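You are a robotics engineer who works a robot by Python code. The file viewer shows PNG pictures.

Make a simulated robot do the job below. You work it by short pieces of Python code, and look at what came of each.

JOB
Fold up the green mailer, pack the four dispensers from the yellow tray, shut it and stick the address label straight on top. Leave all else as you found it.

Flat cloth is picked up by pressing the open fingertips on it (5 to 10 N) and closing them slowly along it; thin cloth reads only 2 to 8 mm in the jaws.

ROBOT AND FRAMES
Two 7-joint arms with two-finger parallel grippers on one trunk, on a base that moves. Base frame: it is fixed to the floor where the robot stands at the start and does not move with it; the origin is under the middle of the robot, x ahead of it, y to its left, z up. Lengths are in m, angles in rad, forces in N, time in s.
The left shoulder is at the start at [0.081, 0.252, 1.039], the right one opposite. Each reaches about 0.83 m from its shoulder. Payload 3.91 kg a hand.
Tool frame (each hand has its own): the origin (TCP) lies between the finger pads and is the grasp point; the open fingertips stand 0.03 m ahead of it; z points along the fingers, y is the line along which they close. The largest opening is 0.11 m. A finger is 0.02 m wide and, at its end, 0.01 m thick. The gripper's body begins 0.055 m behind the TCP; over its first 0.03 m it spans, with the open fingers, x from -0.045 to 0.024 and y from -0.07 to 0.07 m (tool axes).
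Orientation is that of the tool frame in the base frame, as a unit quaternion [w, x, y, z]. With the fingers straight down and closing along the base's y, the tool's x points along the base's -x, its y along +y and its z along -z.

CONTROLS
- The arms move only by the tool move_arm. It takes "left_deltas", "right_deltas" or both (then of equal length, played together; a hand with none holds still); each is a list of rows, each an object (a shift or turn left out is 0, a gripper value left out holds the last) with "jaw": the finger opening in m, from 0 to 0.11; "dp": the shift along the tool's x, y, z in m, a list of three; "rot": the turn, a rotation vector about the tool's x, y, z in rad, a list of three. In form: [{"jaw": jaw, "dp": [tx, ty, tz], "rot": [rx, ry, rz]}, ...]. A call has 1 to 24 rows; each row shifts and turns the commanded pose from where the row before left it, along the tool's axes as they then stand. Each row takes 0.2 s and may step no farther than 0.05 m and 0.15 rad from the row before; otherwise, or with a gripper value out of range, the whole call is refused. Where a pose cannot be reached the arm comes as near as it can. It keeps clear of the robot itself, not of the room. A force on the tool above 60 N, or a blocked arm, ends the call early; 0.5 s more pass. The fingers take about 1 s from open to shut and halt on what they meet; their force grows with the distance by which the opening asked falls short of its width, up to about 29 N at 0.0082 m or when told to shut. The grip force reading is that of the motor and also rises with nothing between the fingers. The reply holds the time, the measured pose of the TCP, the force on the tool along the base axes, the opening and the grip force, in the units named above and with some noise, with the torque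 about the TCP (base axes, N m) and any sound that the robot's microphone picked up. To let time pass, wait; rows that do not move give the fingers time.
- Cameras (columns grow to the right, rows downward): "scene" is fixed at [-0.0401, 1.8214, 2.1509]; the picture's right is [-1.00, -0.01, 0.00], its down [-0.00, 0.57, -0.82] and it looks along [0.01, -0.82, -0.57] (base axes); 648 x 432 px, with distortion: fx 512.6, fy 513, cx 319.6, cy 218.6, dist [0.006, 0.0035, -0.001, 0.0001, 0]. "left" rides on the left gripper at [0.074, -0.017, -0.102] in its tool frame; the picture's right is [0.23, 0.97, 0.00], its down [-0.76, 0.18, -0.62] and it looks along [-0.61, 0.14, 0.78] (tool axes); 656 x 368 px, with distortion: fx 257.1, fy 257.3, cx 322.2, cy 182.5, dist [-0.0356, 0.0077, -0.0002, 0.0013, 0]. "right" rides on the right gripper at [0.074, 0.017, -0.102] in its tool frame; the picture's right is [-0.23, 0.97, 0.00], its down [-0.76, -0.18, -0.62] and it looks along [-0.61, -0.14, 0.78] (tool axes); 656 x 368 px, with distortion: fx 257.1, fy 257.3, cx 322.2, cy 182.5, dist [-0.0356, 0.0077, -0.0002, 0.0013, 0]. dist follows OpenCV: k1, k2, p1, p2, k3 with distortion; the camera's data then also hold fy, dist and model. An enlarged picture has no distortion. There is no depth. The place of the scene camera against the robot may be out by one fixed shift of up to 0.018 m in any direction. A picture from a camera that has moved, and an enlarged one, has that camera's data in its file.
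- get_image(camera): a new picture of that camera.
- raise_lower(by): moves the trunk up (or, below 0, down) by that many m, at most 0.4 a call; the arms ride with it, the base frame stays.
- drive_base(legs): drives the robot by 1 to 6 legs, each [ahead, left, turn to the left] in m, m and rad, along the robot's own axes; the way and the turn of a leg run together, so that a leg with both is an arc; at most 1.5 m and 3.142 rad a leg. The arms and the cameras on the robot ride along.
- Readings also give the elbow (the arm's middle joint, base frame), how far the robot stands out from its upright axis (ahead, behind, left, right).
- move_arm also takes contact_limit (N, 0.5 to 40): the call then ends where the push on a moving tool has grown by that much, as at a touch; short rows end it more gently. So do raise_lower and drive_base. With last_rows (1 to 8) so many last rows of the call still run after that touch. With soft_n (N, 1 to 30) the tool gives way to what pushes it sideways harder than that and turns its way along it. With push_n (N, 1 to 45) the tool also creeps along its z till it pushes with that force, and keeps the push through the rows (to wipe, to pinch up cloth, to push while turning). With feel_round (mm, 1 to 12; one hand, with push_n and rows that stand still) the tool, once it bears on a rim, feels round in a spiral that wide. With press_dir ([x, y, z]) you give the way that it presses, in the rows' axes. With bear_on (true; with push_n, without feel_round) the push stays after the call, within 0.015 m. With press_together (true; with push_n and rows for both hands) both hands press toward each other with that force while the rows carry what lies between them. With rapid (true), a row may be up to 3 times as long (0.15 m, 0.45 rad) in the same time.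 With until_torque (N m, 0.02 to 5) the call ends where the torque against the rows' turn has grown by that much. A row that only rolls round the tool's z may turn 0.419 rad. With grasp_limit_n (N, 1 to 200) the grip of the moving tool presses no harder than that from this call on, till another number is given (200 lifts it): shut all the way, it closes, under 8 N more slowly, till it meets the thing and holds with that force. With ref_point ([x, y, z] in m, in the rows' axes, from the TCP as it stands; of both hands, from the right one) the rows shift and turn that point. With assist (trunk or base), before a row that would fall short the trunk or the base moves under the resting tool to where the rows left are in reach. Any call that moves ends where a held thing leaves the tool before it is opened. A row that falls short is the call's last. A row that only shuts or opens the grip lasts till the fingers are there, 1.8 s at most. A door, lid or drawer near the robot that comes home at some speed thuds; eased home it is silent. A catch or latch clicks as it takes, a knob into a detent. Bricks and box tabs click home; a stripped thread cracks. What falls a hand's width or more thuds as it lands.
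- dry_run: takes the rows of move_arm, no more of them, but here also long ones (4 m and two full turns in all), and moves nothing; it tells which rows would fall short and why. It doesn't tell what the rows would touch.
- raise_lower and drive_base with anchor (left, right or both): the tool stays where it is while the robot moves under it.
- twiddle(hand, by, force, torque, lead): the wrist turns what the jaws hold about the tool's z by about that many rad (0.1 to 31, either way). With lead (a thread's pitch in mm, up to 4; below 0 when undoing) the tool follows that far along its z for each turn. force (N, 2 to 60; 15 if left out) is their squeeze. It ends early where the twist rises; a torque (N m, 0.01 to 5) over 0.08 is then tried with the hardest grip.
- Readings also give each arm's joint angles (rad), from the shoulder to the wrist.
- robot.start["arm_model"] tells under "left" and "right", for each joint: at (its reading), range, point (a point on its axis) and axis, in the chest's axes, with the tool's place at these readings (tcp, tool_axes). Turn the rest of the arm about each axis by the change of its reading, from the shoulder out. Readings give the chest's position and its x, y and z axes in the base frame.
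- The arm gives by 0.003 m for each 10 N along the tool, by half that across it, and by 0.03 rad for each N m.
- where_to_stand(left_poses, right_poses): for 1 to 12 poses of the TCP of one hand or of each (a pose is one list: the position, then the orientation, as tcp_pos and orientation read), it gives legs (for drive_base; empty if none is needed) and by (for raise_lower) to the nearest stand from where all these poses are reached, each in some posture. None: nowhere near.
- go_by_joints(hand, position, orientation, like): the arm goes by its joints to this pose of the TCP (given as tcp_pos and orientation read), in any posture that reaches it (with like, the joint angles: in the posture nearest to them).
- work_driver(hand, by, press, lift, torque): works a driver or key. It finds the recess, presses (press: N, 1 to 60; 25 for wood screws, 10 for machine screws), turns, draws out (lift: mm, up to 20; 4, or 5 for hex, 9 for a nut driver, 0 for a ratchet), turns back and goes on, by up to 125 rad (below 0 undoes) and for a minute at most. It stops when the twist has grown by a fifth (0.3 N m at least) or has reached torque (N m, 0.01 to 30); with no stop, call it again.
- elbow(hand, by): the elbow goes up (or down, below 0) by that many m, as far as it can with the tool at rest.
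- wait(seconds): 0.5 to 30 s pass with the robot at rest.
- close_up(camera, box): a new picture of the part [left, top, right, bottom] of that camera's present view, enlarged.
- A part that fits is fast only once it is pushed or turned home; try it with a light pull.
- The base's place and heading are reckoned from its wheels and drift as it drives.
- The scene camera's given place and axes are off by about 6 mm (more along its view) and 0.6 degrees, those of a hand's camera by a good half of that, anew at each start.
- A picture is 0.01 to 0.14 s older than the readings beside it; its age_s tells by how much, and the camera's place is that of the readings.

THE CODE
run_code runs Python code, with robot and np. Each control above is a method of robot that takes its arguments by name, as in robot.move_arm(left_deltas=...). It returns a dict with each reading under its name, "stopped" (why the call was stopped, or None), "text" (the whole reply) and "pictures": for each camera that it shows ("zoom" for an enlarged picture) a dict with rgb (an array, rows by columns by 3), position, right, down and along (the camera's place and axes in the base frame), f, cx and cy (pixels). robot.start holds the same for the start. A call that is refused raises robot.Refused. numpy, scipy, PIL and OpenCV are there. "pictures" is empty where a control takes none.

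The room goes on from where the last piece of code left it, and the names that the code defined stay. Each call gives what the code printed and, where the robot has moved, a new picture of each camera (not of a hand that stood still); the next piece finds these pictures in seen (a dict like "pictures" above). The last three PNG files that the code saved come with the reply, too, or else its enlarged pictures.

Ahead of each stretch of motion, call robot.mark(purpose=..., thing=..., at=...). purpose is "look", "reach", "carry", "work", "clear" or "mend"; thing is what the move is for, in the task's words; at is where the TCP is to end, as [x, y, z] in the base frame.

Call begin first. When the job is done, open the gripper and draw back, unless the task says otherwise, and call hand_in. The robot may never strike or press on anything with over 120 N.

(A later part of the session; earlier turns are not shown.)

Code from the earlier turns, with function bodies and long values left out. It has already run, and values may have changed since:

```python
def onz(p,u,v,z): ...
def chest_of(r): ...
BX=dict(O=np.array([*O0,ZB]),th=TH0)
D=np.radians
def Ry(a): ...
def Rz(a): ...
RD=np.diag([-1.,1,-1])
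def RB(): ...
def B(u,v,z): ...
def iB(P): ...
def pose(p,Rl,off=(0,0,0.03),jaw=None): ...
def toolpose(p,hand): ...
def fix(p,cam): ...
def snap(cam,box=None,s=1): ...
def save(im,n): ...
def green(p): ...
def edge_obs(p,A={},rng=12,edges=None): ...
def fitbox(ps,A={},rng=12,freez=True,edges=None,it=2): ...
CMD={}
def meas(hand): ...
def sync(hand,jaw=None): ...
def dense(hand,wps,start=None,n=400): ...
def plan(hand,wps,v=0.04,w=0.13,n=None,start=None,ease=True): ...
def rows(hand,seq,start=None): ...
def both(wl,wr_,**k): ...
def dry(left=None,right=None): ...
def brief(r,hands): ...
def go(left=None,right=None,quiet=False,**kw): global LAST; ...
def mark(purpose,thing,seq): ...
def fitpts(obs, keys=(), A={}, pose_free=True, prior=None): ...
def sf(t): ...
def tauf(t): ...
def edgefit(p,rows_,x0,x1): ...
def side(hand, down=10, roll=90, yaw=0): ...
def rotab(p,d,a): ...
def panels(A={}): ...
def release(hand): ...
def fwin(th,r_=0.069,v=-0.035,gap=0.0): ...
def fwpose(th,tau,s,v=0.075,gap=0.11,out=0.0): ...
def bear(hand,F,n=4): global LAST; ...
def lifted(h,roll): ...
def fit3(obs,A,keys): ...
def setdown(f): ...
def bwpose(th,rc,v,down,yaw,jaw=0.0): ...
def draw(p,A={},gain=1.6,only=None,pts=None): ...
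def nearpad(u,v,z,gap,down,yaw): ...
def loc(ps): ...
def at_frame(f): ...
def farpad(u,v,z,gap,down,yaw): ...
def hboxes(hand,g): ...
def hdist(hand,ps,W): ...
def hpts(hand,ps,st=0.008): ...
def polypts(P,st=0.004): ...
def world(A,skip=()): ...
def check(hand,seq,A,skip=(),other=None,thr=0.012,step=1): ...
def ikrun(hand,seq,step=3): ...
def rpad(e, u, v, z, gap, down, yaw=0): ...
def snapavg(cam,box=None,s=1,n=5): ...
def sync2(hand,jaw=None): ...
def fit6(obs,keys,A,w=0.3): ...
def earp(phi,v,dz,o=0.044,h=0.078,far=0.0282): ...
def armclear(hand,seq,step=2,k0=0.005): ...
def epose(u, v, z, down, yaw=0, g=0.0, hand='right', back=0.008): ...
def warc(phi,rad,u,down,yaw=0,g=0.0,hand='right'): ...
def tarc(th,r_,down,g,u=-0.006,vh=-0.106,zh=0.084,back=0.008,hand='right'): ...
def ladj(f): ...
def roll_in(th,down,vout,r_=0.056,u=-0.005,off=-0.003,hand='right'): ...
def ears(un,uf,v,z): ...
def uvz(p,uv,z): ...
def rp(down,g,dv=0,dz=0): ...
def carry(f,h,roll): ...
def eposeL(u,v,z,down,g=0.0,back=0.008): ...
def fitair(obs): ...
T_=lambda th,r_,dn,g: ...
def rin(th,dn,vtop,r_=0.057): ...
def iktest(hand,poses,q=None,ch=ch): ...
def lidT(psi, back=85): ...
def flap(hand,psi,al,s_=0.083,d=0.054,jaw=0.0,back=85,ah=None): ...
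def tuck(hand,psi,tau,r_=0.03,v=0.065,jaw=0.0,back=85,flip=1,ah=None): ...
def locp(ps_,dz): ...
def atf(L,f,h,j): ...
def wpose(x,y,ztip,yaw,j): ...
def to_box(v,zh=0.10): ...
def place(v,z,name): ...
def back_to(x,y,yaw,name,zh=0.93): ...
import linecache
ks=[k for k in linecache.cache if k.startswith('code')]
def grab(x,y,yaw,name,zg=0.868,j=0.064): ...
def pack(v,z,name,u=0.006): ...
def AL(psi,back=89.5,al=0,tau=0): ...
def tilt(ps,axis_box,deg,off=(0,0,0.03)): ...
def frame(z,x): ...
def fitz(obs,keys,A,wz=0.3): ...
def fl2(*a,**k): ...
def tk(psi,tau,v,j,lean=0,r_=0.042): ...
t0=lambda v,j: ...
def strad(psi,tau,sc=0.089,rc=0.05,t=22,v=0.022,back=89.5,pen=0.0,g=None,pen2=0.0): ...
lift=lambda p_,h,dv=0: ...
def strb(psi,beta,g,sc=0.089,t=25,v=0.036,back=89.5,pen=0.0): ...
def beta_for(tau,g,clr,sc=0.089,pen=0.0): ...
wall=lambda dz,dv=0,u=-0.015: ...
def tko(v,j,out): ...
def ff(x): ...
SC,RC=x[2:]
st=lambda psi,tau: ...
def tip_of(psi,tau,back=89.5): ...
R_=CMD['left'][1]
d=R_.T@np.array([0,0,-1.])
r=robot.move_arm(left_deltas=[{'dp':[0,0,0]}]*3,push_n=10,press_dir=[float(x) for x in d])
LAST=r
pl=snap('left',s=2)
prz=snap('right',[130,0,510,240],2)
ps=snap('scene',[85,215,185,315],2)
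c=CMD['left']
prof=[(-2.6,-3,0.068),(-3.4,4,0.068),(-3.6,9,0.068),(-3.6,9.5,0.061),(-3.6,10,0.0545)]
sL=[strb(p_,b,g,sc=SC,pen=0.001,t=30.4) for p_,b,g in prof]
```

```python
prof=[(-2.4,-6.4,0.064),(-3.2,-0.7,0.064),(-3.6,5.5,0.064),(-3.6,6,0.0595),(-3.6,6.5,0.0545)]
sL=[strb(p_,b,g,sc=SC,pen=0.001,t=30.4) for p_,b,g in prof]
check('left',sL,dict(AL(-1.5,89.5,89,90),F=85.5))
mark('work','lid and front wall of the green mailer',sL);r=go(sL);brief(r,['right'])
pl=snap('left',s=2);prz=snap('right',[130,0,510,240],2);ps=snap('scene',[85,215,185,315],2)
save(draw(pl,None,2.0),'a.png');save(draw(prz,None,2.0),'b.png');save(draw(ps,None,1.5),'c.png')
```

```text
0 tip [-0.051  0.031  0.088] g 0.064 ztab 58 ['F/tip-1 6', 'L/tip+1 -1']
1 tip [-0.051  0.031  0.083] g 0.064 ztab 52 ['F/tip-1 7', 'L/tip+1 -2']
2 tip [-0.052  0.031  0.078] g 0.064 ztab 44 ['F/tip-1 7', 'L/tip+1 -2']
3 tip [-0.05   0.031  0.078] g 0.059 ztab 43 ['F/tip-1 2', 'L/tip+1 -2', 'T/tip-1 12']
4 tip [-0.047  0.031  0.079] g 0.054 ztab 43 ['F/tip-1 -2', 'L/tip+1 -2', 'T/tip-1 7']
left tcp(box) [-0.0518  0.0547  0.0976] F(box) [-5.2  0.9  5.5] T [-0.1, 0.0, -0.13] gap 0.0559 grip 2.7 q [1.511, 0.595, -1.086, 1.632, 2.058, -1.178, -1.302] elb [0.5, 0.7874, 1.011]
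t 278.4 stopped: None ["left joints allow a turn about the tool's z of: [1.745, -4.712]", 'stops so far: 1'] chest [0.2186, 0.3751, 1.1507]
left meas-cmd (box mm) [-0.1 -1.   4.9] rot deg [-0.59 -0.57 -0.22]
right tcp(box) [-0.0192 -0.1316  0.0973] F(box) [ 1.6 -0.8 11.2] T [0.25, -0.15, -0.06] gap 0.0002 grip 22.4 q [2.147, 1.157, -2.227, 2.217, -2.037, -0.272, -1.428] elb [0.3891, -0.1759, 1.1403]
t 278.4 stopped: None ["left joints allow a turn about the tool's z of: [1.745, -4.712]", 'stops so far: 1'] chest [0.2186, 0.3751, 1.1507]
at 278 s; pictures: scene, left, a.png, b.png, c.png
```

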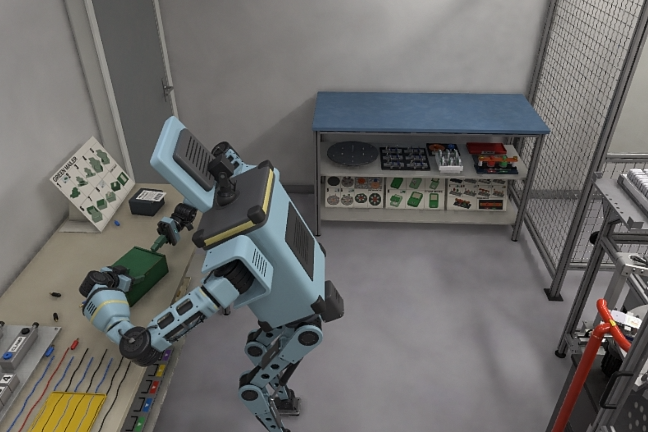

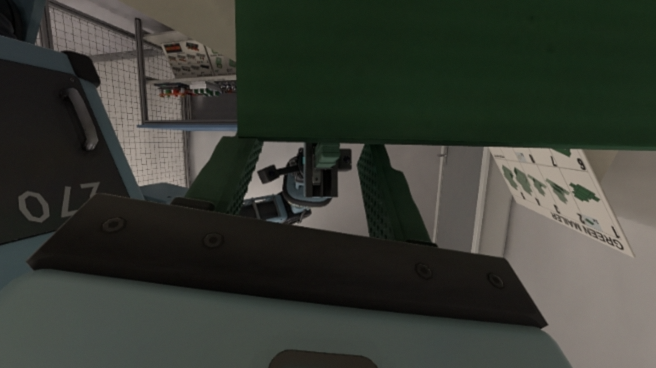

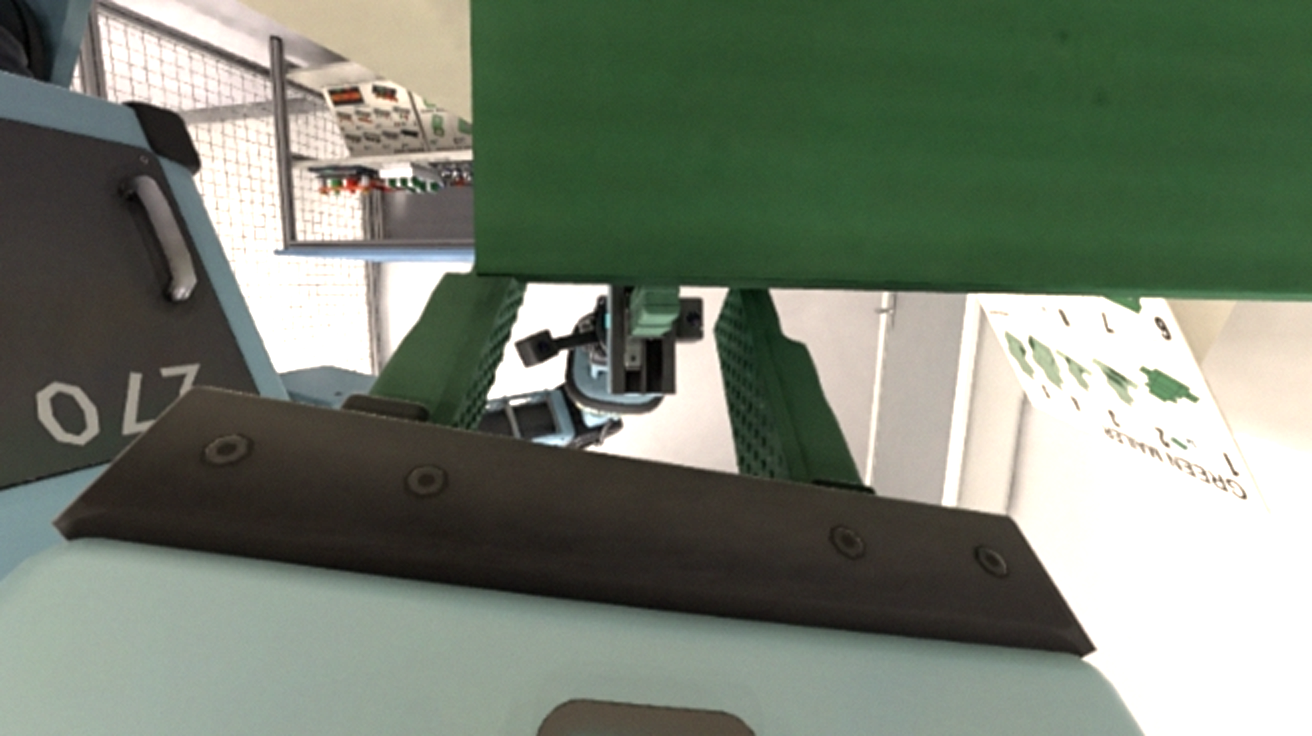

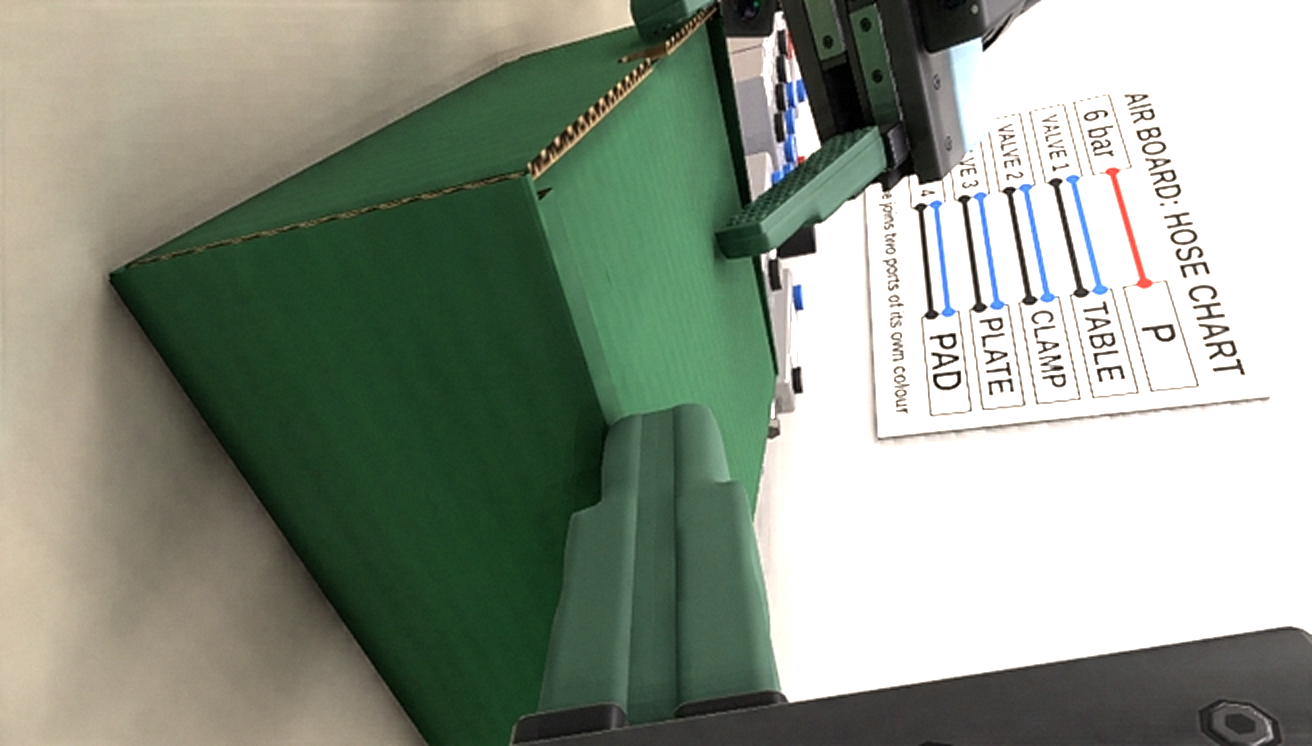

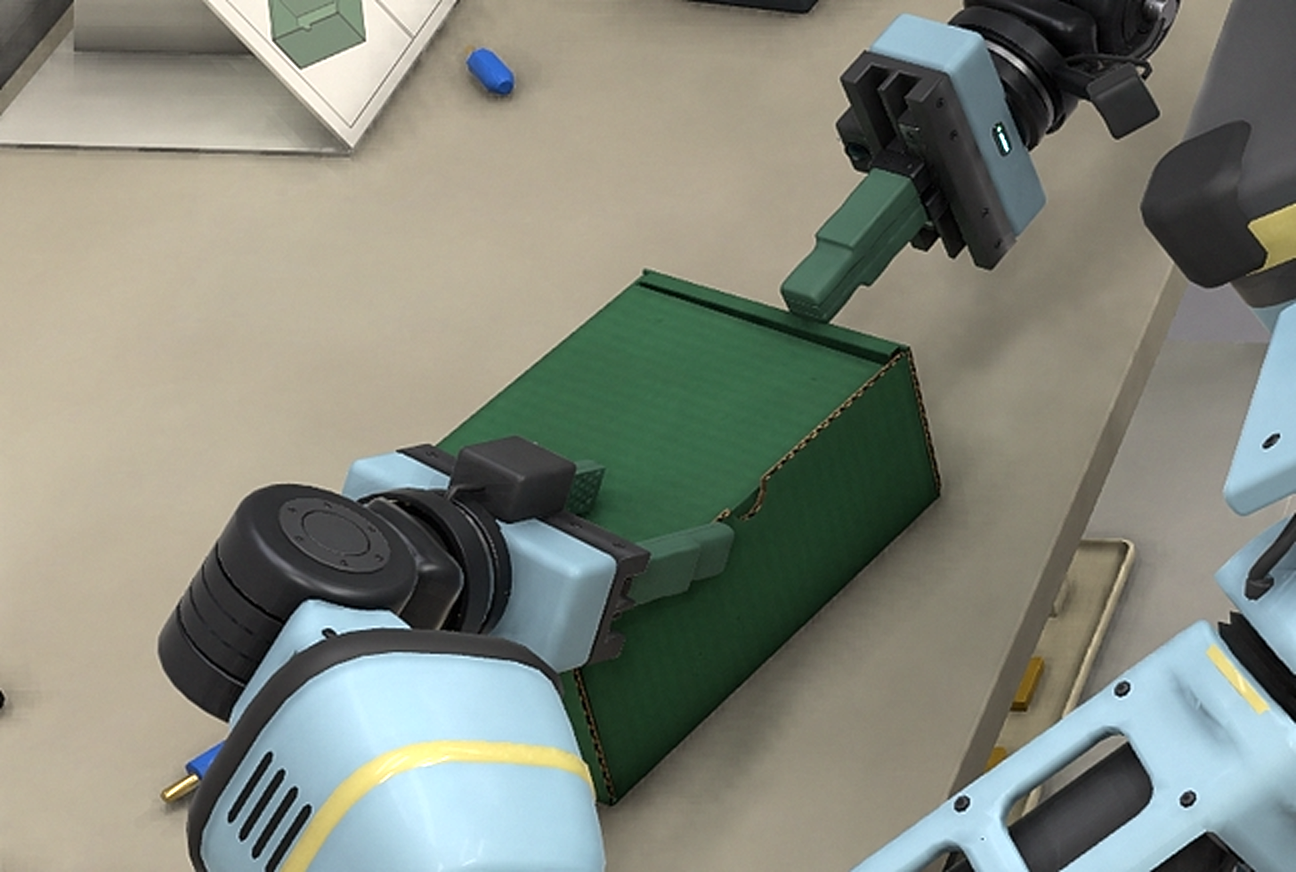

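```python
pc=snap('scene',[45,130,140,225],1);pc2=snap('scene',[92,160,140,200],2);plb=snap('scene',[120,178,175,222],2)
save(draw(pc2,None,1.2),'a.png');save(draw(plb,None,1.2),'b.png')
pl2=snap('left',[480,130,656,270],2);save(np.rot90(draw(pl2,None,1.2),2).copy(),'c.png')
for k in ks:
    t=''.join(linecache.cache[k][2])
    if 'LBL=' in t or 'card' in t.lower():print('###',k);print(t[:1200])
```

```text
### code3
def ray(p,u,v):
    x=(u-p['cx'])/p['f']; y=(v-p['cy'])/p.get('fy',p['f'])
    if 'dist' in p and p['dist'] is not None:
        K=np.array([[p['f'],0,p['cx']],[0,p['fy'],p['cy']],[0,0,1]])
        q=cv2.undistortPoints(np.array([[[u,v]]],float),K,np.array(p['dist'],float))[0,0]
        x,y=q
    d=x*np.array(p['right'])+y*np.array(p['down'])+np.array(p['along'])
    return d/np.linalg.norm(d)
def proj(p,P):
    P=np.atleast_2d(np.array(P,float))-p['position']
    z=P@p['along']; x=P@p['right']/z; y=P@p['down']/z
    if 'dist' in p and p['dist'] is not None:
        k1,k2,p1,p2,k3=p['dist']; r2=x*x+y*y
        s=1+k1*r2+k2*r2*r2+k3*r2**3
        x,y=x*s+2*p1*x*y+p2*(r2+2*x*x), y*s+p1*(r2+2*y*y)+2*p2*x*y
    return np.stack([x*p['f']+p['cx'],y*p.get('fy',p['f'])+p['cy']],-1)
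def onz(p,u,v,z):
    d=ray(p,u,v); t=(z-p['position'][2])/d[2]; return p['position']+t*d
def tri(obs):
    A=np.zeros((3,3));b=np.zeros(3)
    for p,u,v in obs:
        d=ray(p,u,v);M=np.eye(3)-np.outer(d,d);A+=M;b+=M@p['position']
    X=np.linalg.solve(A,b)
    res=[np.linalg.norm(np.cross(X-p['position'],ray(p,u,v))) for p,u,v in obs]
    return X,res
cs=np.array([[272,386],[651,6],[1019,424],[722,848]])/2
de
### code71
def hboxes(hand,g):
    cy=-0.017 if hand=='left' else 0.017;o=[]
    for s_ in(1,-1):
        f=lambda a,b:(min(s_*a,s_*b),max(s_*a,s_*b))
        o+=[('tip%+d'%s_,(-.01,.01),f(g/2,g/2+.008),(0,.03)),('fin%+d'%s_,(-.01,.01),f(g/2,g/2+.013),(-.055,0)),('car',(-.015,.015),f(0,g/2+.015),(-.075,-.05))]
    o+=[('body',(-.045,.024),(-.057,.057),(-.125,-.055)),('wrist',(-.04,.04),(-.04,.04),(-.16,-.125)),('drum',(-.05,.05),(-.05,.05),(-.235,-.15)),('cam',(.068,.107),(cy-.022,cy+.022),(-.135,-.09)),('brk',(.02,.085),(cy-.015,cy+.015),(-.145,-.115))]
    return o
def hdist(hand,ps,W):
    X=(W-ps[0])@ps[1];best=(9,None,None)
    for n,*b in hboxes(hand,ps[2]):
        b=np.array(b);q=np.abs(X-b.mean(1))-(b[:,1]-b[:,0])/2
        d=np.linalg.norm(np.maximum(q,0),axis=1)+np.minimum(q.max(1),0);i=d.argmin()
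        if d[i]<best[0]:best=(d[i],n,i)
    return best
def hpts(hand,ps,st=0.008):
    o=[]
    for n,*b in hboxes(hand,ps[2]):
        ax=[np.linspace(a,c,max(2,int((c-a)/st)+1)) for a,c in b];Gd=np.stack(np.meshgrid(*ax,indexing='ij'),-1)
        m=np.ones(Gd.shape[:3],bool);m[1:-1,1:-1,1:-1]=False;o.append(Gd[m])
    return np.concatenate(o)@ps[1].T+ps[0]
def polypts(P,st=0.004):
at 278 s; pictures: a.png, b.png, c.png
```

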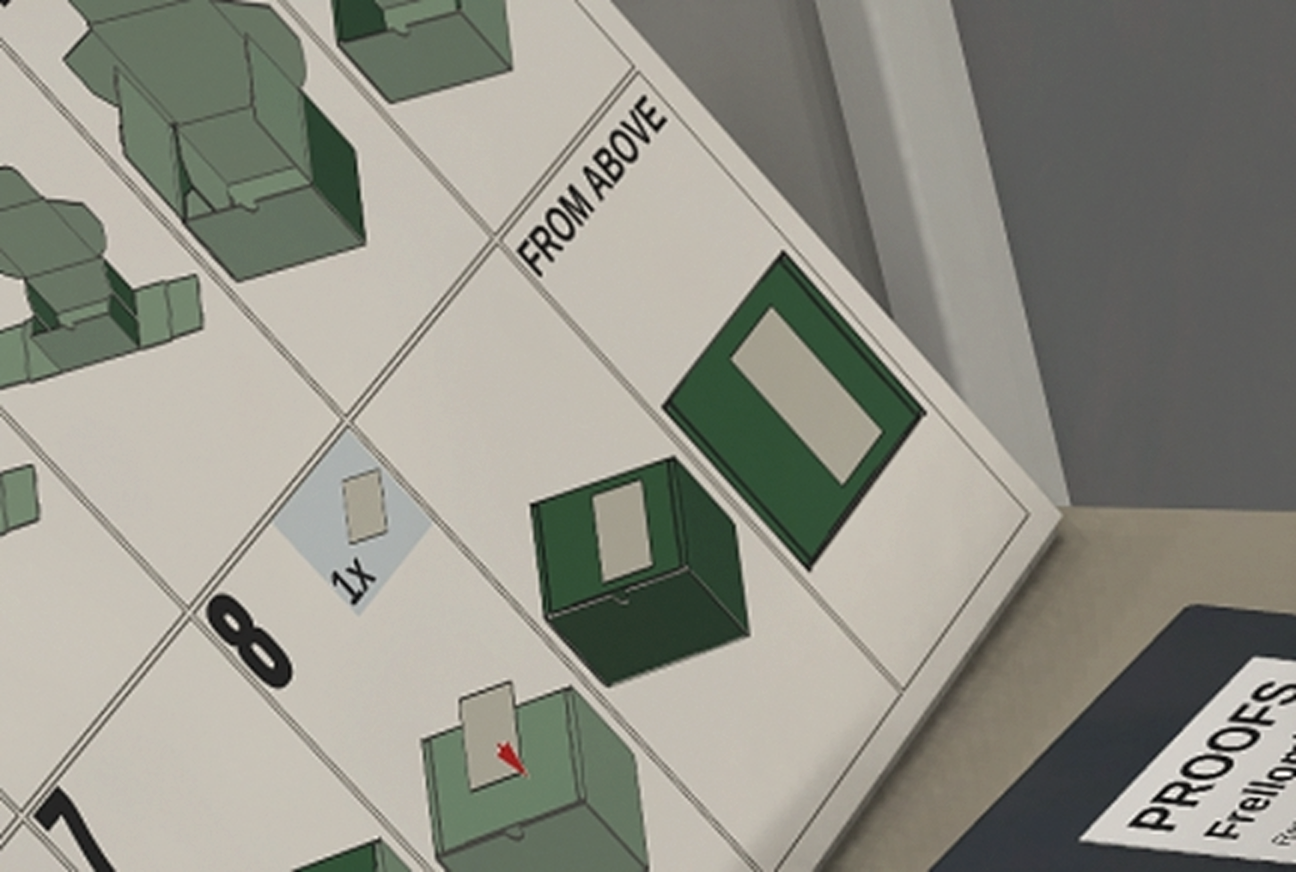

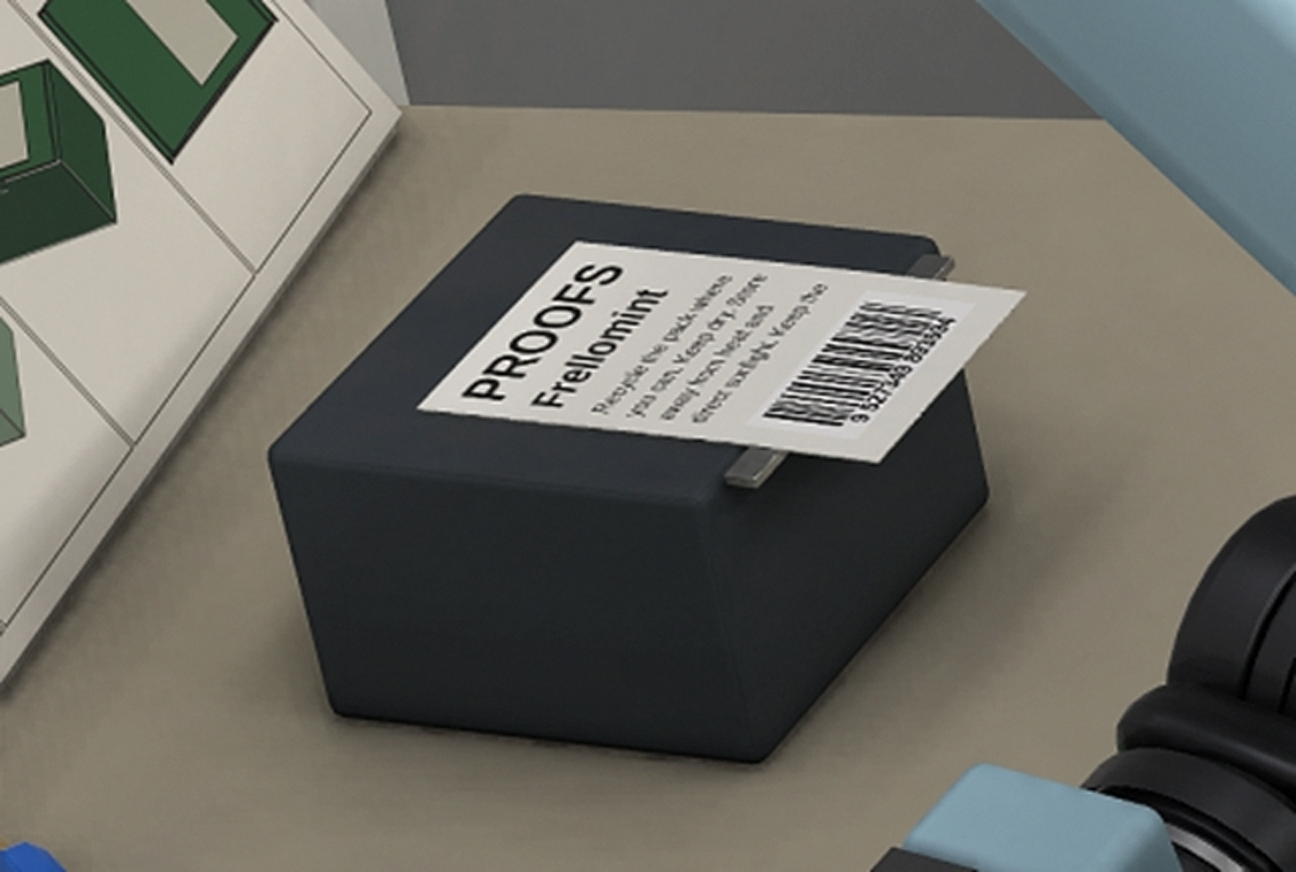

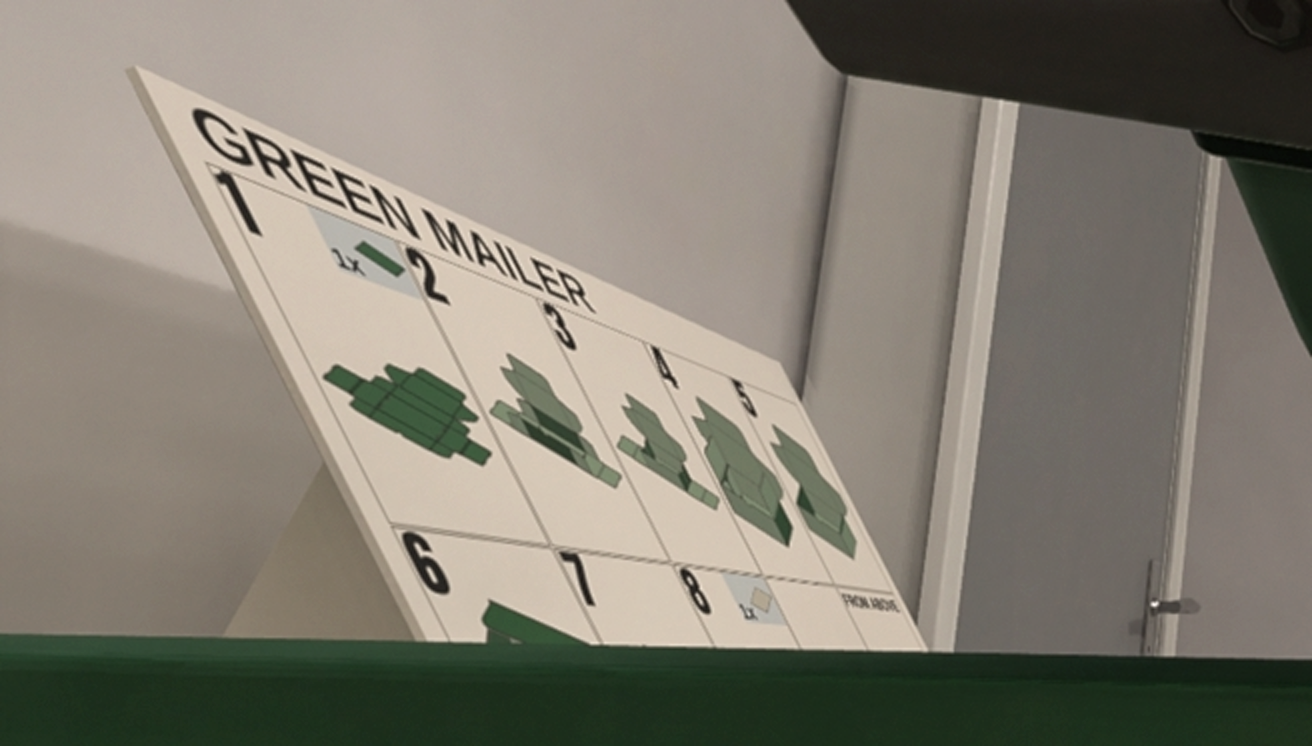

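```python
LC={'fl':(418,408),'fr':(577,241),'nr':(1027,293),'nl':(882,462)}
for z in(0.929,0.931,0.933):print(z,{k:onz(plb,*uv,z)[:2].round(4) for k,uv in LC.items()})
LN=np.array([0.698,-0.179,0.931]);LH=-11.5   # middle of the near edge, heading
def lgrip(N,head,phi,e=0.013,lat=0.0,pitch=0,jaw=0.0,dz=0,back=0):
    # label frame: origin N (middle of near edge), a along the label, l to its left; pitch>0: far end down
    Q=Rz(head)@Ry(pitch);z=Q@np.array([np.cos(D(phi)),np.sin(D(phi)),0]);y=Q@np.array([0,0,1.]);x=np.cross(y,z)
    tip=N+Q@np.array([e,lat,0])+np.array([0,0,dz])-z*back
    return (tip-0.03*z,np.array([x,y,z]).T,jaw)
thd=np.degrees(BX['th']);NB=B(-0.0565,-0.021,0.095)
ch=chest_of(LAST)
for phi in(0,20,35,50):
    print('phi',phi);q=iktest('right',[('mid',lgrip(np.array([0.66,0.05,0.99]),-10,phi*0.5+35,pitch=10)),('pick',lgrip(LN,LH,phi)),('mid',lgrip(np.array([0.69,0.1,1.0]),-18,phi)),('lay',lgrip(NB,thd,phi,pitch=6))],ch=ch)
print(CMD['right'][1].round(2),lgrip(LN,LH,35)[1].round(2))
```

```text
0.929 {'fl': array([ 0.818 , -0.1664]), 'fr': array([ 0.8028, -0.241 ]), 'nr': array([ 0.6903, -0.2167]), 'nl': array([ 0.7048, -0.1424])}
0.931 {'fl': array([ 0.8166, -0.1631]), 'fr': array([ 0.8014, -0.2377]), 'nr': array([ 0.6891, -0.2134]), 'nl': array([ 0.7036, -0.1392])}
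0.933 {'fl': array([ 0.8152, -0.1599]), 'fr': array([ 0.8001, -0.2343]), 'nr': array([ 0.688 , -0.2101]), 'nl': array([ 0.7024, -0.1361])}
phi 0
right mid [ 1.73  1.62 -1.73  2.29 -0.94 -0.34 -2.34] err 0.000 marg 0.22 elb [ 0.24 -0.21  1.13] wr [ 0.48 -0.05  1.02]
right pick [ 1.48  1.55 -1.69  1.89 -0.95 -0.85 -2.24] err 0.000 marg 0.63 elb [ 0.26 -0.21  1.12] wr [ 0.5  -0.14  0.93]
right mid [ 1.77  0.94 -1.84  2.37 -0.41 -1.8  -2.92] err 0.000 marg 0.08 elb [ 0.44 -0.13  1.08] wr [0.49 0.16 1.  ]
right lay [ 1.48  0.04 -1.68  2.03 -0.49 -2.01 -3.  ] err 0.202 marg 0.00 elb [0.52 0.13 0.96] wr [0.42 0.43 0.99]
phi 20
right mid [ 1.87  1.62 -1.86  2.17 -1.97 -0.25 -1.31] err 0.000 marg 0.35 elb [ 0.24 -0.21  1.13] wr [ 0.49 -0.08  1.01]
right pick [ 1.57  1.58 -1.78  1.67 -1.71 -0.67 -1.52] err 0.000 marg 0.79 elb [ 0.25 -0.21  1.12] wr [ 0.49 -0.21  0.93]
right mid [ 1.7   1.22 -1.78  2.4  -0.57 -1.22 -2.87] err 0.000 marg 0.11 elb [ 0.36 -0.18  1.09] wr [0.48 0.09 1.  ]
right lay [ 1.6   0.25 -1.82  2.24 -0.43 -2.01 -3.  ] err 0.047 marg 0.00 elb [0.53 0.07 1.  ] wr [0.42 0.35 0.98]
phi 35
right mid [ 1.92  1.59 -1.89  2.06 -2.55 -0.37 -0.73] err 0.000 marg 0.32 elb [ 0.25 -0.21  1.13] wr [ 0.51 -0.1   1.01]
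right pick [ 1.61  1.52 -1.81  1.43 -2.26 -0.82 -0.98] err 0.000 marg 0.60 elb [ 0.27 -0.21  1.12] wr [ 0.51 -0.27  0.93]
right mid [ 1.66  1.38 -1.71  2.33 -0.75 -0.77 -2.69] err 0.000 marg 0.18 elb [ 0.32 -0.2   1.1 ] wr [0.49 0.03 1.  ]
right lay [ 1.79  0.38 -2.03  2.35 -0.4  -1.85 -2.84] err 0.000 marg 0.15 elb [0.54 0.02 1.05] wr [0.42 0.29 0.98]
phi 50
right mid [ 2.01  1.55 -1.98  1.95 -2.77 -0.54 -0.5 ] err 0.000 marg 0.09 elb [ 0.26 -0.21  1.13] wr [ 0.53 -0.12  1.01]
right pick [ 1.7   1.38 -1.92  1.1  -2.53 -1.15 -0.69] err 0.000 marg 0.33 elb [ 0.31 -0.2   1.1 ] wr [ 0.54 -0.32  0.93]
right mid [ 1.67  1.45 -1.68  2.19 -1.28 -0.42 -2.14] err 0.000 marg 0.32 elb [ 0.3  -0.2   1.11] wr [ 0.52 -0.02  1.  ]
right lay [ 1.79  0.6  -2.03  2.4  -0.56 -1.43 -2.83] err 0.000 marg 0.12 elb [ 0.51 -0.05  1.06] wr [0.44 0.24 0.97]
[[-0.91  0.08  0.4 ]
 [ 0.41  0.19  0.89]
 [ 0.    0.98 -0.21]] [[-0.4   0.    0.92]
 [ 0.92  0.    0.4 ]
 [ 0.    1.    0.  ]]
at 278 s; pictures: none, as the robot has not moved
```

```python
LN=np.array([0.697,-0.1778,0.931]);LH=-11.9;PHI=47;LAT=-0.011;E=0.012
Acl=AL(-1,89.5,89,89);Acl['F']=90
G=globals()['G']
def LG(N,head,**k):return lgrip(N,head,PHI,**{'e':E,'lat':LAT,**k})
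release('right');c=CMD['right'];print(iB(c[0]))
preG=LG(LN,LH,jaw=0.022,back=0.04,dz=0.012)
wr_=[(c[0]+RB()@[0,-0.004,0.010],c[1],0.0),(c[0]+RB()@[0.005,-0.06,0.035],Rz(-5)@c[1],0.008),lgrip(np.array([0.655,-0.02,0.995]),LH,PHI+12,pitch=8,jaw=0.018),lgrip(np.array([0.652,-0.15,0.97]),LH,PHI+2,pitch=4,jaw=0.022),preG]
sR=plan('right',wr_,v=0.042);print(len(sR))
c=CMD['left'];cl=(c[0]+RB()@[-0.0045,0,0.003],c[1],0.064)
HOV=pose((0.04,-0.021,0.155),RD,jaw=0.03)
wl=[(cl[0]+RB()@[-0.001,0.002,0.02],cl[1],0.064),pose((-0.03,0.03,0.135),frame((0.08,-0.6,-0.8),(-0.3,0.75,-0.6)),jaw=0.055),pose((0.01,0.0,0.152),frame((0.02,-0.2,-0.98),(-0.8,0.58,-0.13)),jaw=0.04),HOV]
sL=[cl]+plan('left',wl,start=cl,n=max(len(sR),len(plan('left',wl,start=cl))+1)-1);print(len(sL))
if len(sL)>len(sR):sR=plan('right',wr_,n=len(sL))
check('left',sL,Acl,other=sR,step=2);check('right',sR,Acl,other=sL,step=2);armclear('left',sL,step=4)
lay=LG(NB,thd,pitch=6)
rest=[LG(LN,LH,jaw=0.022),LG(LN,LH,dz=0.04),LG(np.array([0.69,0.1,1.0]),-18),LG(B(-0.0565,-0.021,0.115),thd,pitch=4),lay,LG(NB,thd,pitch=6,back=0.035)]
armclear('right',sR+rest,step=2);check('right',[lay],Acl,other=pose((0.04,-0.021,0.085),RD,jaw=0.03))
dry(sL,sR);dry(sL[1::2]+[HOV]*6,sR[1::2]+rest)
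```

```text
[-0.0196 -0.1342  0.0904]
13
19
0 tip [-0.052  0.031  0.082] g 0.064 ztab 46 ['F/tip-1 12', 'L/tip+1 0']
2 tip [-0.049  0.032  0.121] g 0.062 ztab 98 []
4 tip [-0.039  0.032  0.13 ] g 0.059 ztab 124 []
6 tip [-0.029  0.03   0.135] g 0.055 ztab 128 []
8 tip [-0.017  0.022  0.143] g 0.050 ztab 135 []
10 tip [-0.004  0.012  0.148] g 0.045 ztab 143 []
12 tip [0.01  0.    0.152] g 0.040 ztab 149 []
14 tip [ 0.022 -0.009  0.154] g 0.036 ztab 153 []
16 tip [ 0.033 -0.016  0.155] g 0.032 ztab 156 []
18 tip [ 0.04  -0.021  0.155] g 0.030 ztab 157 []
0 tip [-0.02  -0.111  0.097] g 0.000 ztab 59 ['Sr/tip-1 9', 'Ir/tip-1 12']
2 tip [-0.014 -0.159  0.119] g 0.007 ztab 81 []
4 tip [ 0.017 -0.205  0.123] g 0.011 ztab 83 []
6 tip [ 0.056 -0.244  0.127] g 0.014 ztab 82 []
8 tip [ 0.096 -0.283  0.129] g 0.016 ztab 79 []
10 tip [ 0.13  -0.328  0.13 ] g 0.018 ztab 77 []
12 tip [ 0.152 -0.379  0.126] g 0.020 ztab 73 []
14 tip [ 0.173 -0.43   0.114] g 0.022 ztab 61 []
16 tip [ 0.196 -0.477  0.097] g 0.022 ztab 44 ['label/tip-1 24']
18 tip [ 0.217 -0.507  0.08 ] g 0.022 ztab 25 ['label/tip-1 7']
0 [ 1.5   0.6  -1.08  1.64  2.04 -1.18 -1.29] err 0.000 marg 0.82 elb [0.5  0.79 1.01] wr [0.71 0.57 1.05] forearm: table 86 label 651
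4 [ 1.74  0.56 -1.15  1.67  1.93 -1.28 -0.8 ] err 0.000 marg 0.72 elb [0.53 0.78 1.07] wr [0.71 0.53 1.15] forearm: table 164 label 641
8 [ 1.97  0.4  -1.31  1.56  1.81 -1.44 -0.28] err 0.000 marg 0.57 elb [0.56 0.73 1.13] wr [0.7  0.46 1.2 ] forearm: table 223 label 594
12 [ 2.13  0.17 -1.45  1.35  1.77 -1.57  0.16] err 0.000 marg 0.44 elb [0.57 0.65 1.18] wr [0.71 0.38 1.23] forearm: table 260 label 532
16 [ 2.21 -0.01 -1.54  1.14  1.76 -1.64  0.58] err 0.000 marg 0.37 elb [0.57 0.59 1.2 ] wr [0.71 0.32 1.24] forearm: table 274 label 487
18 [ 2.23 -0.07 -1.57  1.08  1.75 -1.65  0.74] err 0.000 marg 0.33 elb [0.56 0.57 1.21] wr [0.71 0.3  1.24] forearm: table 276 label 473
0 [ 2.18  1.19 -2.25  2.23 -2.12 -0.27 -1.34] err 0.000 marg 0.29 elb [ 0.38 -0.18  1.15] wr [0.53 0.05 1.  ] forearm: table 91 label 169
2 [ 2.39  1.39 -2.41  2.31 -2.42 -0.24 -1.04] err 0.000 marg 0.16 elb [ 0.31 -0.2   1.15] wr [0.5  0.01 1.02] forearm: table 107 label 193
4 [ 2.53  1.55 -2.5   2.25 -2.86 -0.31 -0.57] err 0.008 marg 0.00 elb [ 0.26 -0.21  1.13] wr [ 0.5  -0.04  1.02] forearm: table 103 label 194
5 [ 2.34  1.59 -2.3   2.19 -2.86 -0.37 -0.49] err 0.032 marg 0.00 elb [ 0.25 -0.21  1.13] wr [ 0.5  -0.06  1.02] forearm: table 99 label 188
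6 [ 2.16  1.6  -2.11  2.12 -2.86 -0.44 -0.48] err 0.024 marg 0.00 elb [ 0.25 -0.21  1.13] wr [ 0.51 -0.09  1.02] forearm: table 98 label 181
7 [ 2.05  1.61 -2.    2.05 -2.86 -0.51 -0.48] err 0.012 marg 0.00 elb [ 0.25 -0.21  1.13] wr [ 0.51 -0.11  1.02] forearm: table 96 label 174
8 [ 1.99  1.61 -1.95  1.98 -2.86 -0.57 -0.47] err 0.001 marg 0.00 elb [ 0.24 -0.21  1.13] wr [ 0.52 -0.13  1.01] forearm: table 94 label 166
10 [ 1.9   1.63 -1.86  1.84 -2.83 -0.68 -0.45] err 0.000 marg 0.03 elb [ 0.24 -0.21  1.13] wr [ 0.52 -0.18  1.01] forearm: table 92 label 159
12 [ 1.81  1.66 -1.79  1.73 -2.8  -0.75 -0.47] err 0.000 marg 0.06 elb [ 0.23 -0.21  1.14] wr [ 0.51 -0.22  1.  ] forearm: table 89 label 164
14 [ 1.71  1.66 -1.76  1.6  -2.71 -0.85 -0.57] err 0.000 marg 0.15 elb [ 0.23 -0.21  1.14] wr [ 0.49 -0.26  0.99] forearm: table 80 label 171
16 [ 1.63  1.6  -1.76  1.39 -2.63 -1.   -0.64] err 0.000 marg 0.23 elb [ 0.25 -0.21  1.13] wr [ 0.49 -0.31  0.97] forearm: table 64 label 172
18 [ 1.56  1.5  -1.77  1.17 -2.55 -1.15 -0.68] err 0.000 marg 0.31 elb [ 0.27 -0.21  1.11] wr [ 0.49 -0.34  0.94] forearm: table 42 label 165
20 [ 1.64  1.5  -1.72  1.24 -2.62 -1.02 -0.62] err 0.000 marg 0.24 elb [ 0.28 -0.21  1.12] wr [ 0.53 -0.32  0.97] forearm: table 62 label 140
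22 [ 1.67  0.64 -1.88  2.45 -0.56 -1.47 -3.  ] err 0.000 marg 0.00 elb [ 0.49 -0.06  1.03] wr [0.43 0.24 0.99] forearm: table 49 label 255
24 [ 1.66  0.66 -2.    2.51 -0.64 -1.55 -2.96] err 0.004 marg 0.00 elb [ 0.49 -0.06  1.03] wr [0.4  0.23 0.97] forearm: table 37 label 261
0 tip [-0.045 -0.032  0.094] g 0.000 ztab 42 ['F/fin-1 2', 'L/fin-1 4', 'T/fin-1 4']
DRY right hand would fall short: row 5, 6, 7, 8, 10 (row 5: joint 3, 5 at its end (1 is at the shoulder); short by 0.01 m and 0.017 rad; another posture of the arm reaches the last pose; with assist the robot looks for a place from which the rows are in reach)
DRY right hand would fall short: row 3, 4, 5, 6, 15 (row 3: joint 3, 5 at its end (1 is at the shoulder); short by 0.029 m and 0.035 rad; the last pose is in reach with the trunk moved by 0.05 m; with assist the robot looks for a place from which the rows are in reach)
at 278 s; pictures: scene
```

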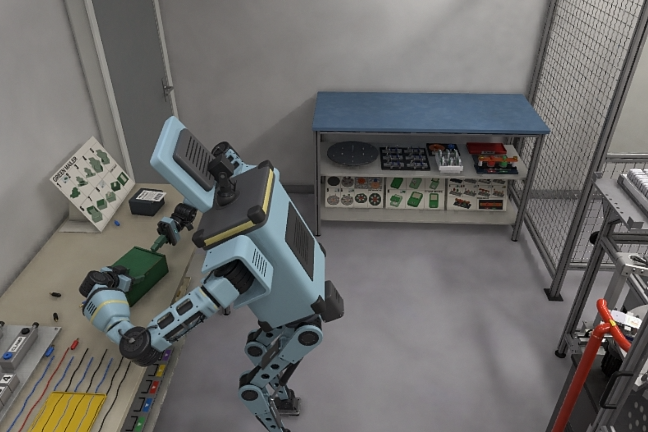

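```python
c=CMD['right']
preG=LG(LN,LH,jaw=0.022,e=-0.018,dz=0.010)
def mkR(p1,y1,p2,y2,n=19):
    w=[(c[0]+RB()@[0,-0.004,0.010],c[1],0.0),(c[0]+RB()@[0.02,-0.055,0.035],Rz(-8)@c[1],0.008),lgrip(np.array([0.665,0.0,0.99]),LH,y1,pitch=p1,jaw=0.018),lgrip(np.array([0.66,-0.12,0.968]),LH,y2,pitch=p2,jaw=0.022),preG]
    return plan('right',w,n=n)
for a in[(8,42,3,42),(0,40,0,42),(20,47,10,47),(15,50,5,47)]:
    sR=mkR(*a);print(a);dry(sL,sR)
rest=[LG(LN,LH,jaw=0.022),LG(LN,LH,dz=0.04),LG(np.array([0.70,0.0,0.99]),-17),LG(np.array([0.685,0.18,0.99]),-22),LG(B(-0.0565,-0.021,0.115),thd,pitch=4),lay,LG(NB,thd,pitch=6,e=-0.012)]
sR=mkR(8,42,3,42);dry(sL[1::2]+[HOV]*7,sR[1::2]+rest)
```

```text
(8, 42, 3, 42)
DRY every row is in reach
(0, 40, 0, 42)
DRY every row is in reach
(20, 47, 10, 47)
DRY every row is in reach
(15, 50, 5, 47)
DRY every row is in reach
DRY every row is in reach
at 278 s; pictures: scene
```

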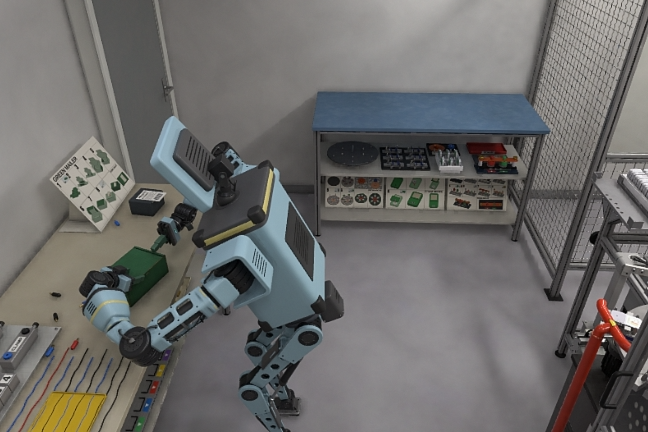

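```python
sR=mkR(15,50,5,47);check('right',sR,Acl,other=sL,step=3);armclear('right',sR,step=3)
mark('reach','address label',[LG(LN,LH)]);r=go(sL,sR)
sync2('left',0.03);sync2('right',0.022)
pl=snap('left',s=2);pr=snap('right',s=2);plb=snap('scene',[120,178,190,232],2)
save(draw(pl,Acl,1.8,only=['L','F','Sl','Sr']),'a.png');save(draw(pr,None,1.3),'b.png');save(draw(plb,None,1.3),'c.png')
```

```text
0 tip [-0.019 -0.11   0.096] g 0.000 ztab 59 ['Sr/tip-1 8', 'Ir/tip-1 11']
3 tip [ 0.013 -0.174  0.12 ] g 0.009 ztab 82 []
6 tip [ 0.067 -0.233  0.123] g 0.014 ztab 80 []
9 tip [ 0.121 -0.291  0.124] g 0.017 ztab 77 []
12 tip [ 0.153 -0.36   0.119] g 0.020 ztab 70 []
15 tip [ 0.181 -0.429  0.103] g 0.022 ztab 50 ['label/tip-1 29']
18 tip [ 0.208 -0.479  0.078] g 0.022 ztab 23 ['label/tip-1 9']
0 [ 2.18  1.18 -2.25  2.22 -2.12 -0.27 -1.34] err 0.000 marg 0.29 elb [ 0.38 -0.18  1.14] wr [0.53 0.05 1.  ] forearm: table 91 label 169
3 [ 2.32  1.44 -2.31  2.29 -2.38 -0.2  -1.06] err 0.000 marg 0.22 elb [ 0.3  -0.21  1.14] wr [ 0.5  -0.01  1.02] forearm: table 105 label 192
6 [ 2.23  1.59 -2.18  2.2  -2.69 -0.23 -0.65] err 0.000 marg 0.17 elb [ 0.25 -0.21  1.13] wr [ 0.5  -0.06  1.02] forearm: table 101 label 190
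9 [ 2.    1.64 -1.93  2.05 -2.78 -0.32 -0.42] err 0.000 marg 0.08 elb [ 0.24 -0.21  1.13] wr [ 0.51 -0.12  1.02] forearm: table 101 label 180
12 [ 1.82  1.68 -1.78  1.87 -2.76 -0.51 -0.46] err 0.000 marg 0.11 elb [ 0.22 -0.21  1.14] wr [ 0.5  -0.18  1.01] forearm: table 96 label 176
15 [ 1.69  1.65 -1.77  1.61 -2.61 -0.79 -0.67] err 0.000 marg 0.25 elb [ 0.23 -0.21  1.14] wr [ 0.49 -0.25  0.98] forearm: table 72 label 167
18 [ 1.58  1.53 -1.77  1.3  -2.53 -1.05 -0.75] err 0.000 marg 0.33 elb [ 0.27 -0.21  1.12] wr [ 0.5  -0.31  0.94] forearm: table 43 label 157
left tcp(box) [ 0.04   -0.0234  0.1878] F(box) [-0.1  0.5 -1. ] T [0.02, 0.02, 0.0] gap 0.0341 grip 0.2 q [2.246, -0.066, -1.59, 1.084, 1.778, -1.639, 0.754] elb [0.5597, 0.5697, 1.2123]
right tcp(box) [ 0.1917 -0.5028  0.0848] F(box) [-0.5  0.6  0.6] T [-0.02, 0.03, -0.02] gap 0.0219 grip 0.1 q [1.745, 1.557, -1.915, 1.344, -2.555, -1.016, -0.738] elb [0.2595, -0.2115, 1.1206]
t 282.6 stopped: None ["left joints allow a turn about the tool's z of: [3.665, -2.269]", "right joints allow a turn about the tool's z of: [3.665, -2.269]", 'stops so far: 1'] chest [0.2202, 0.3742, 1.1509]
left meas-cmd (box mm) [ 1.2 -1.7  2.6] rot deg [-0.18 -0.09  0.33]
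right meas-cmd (box mm) [-1.   2.6  6.9] rot deg [-0.88 -0.01 -0.05]
at 283 s; pictures: scene, right, left, a.png, b.png, c.png
```

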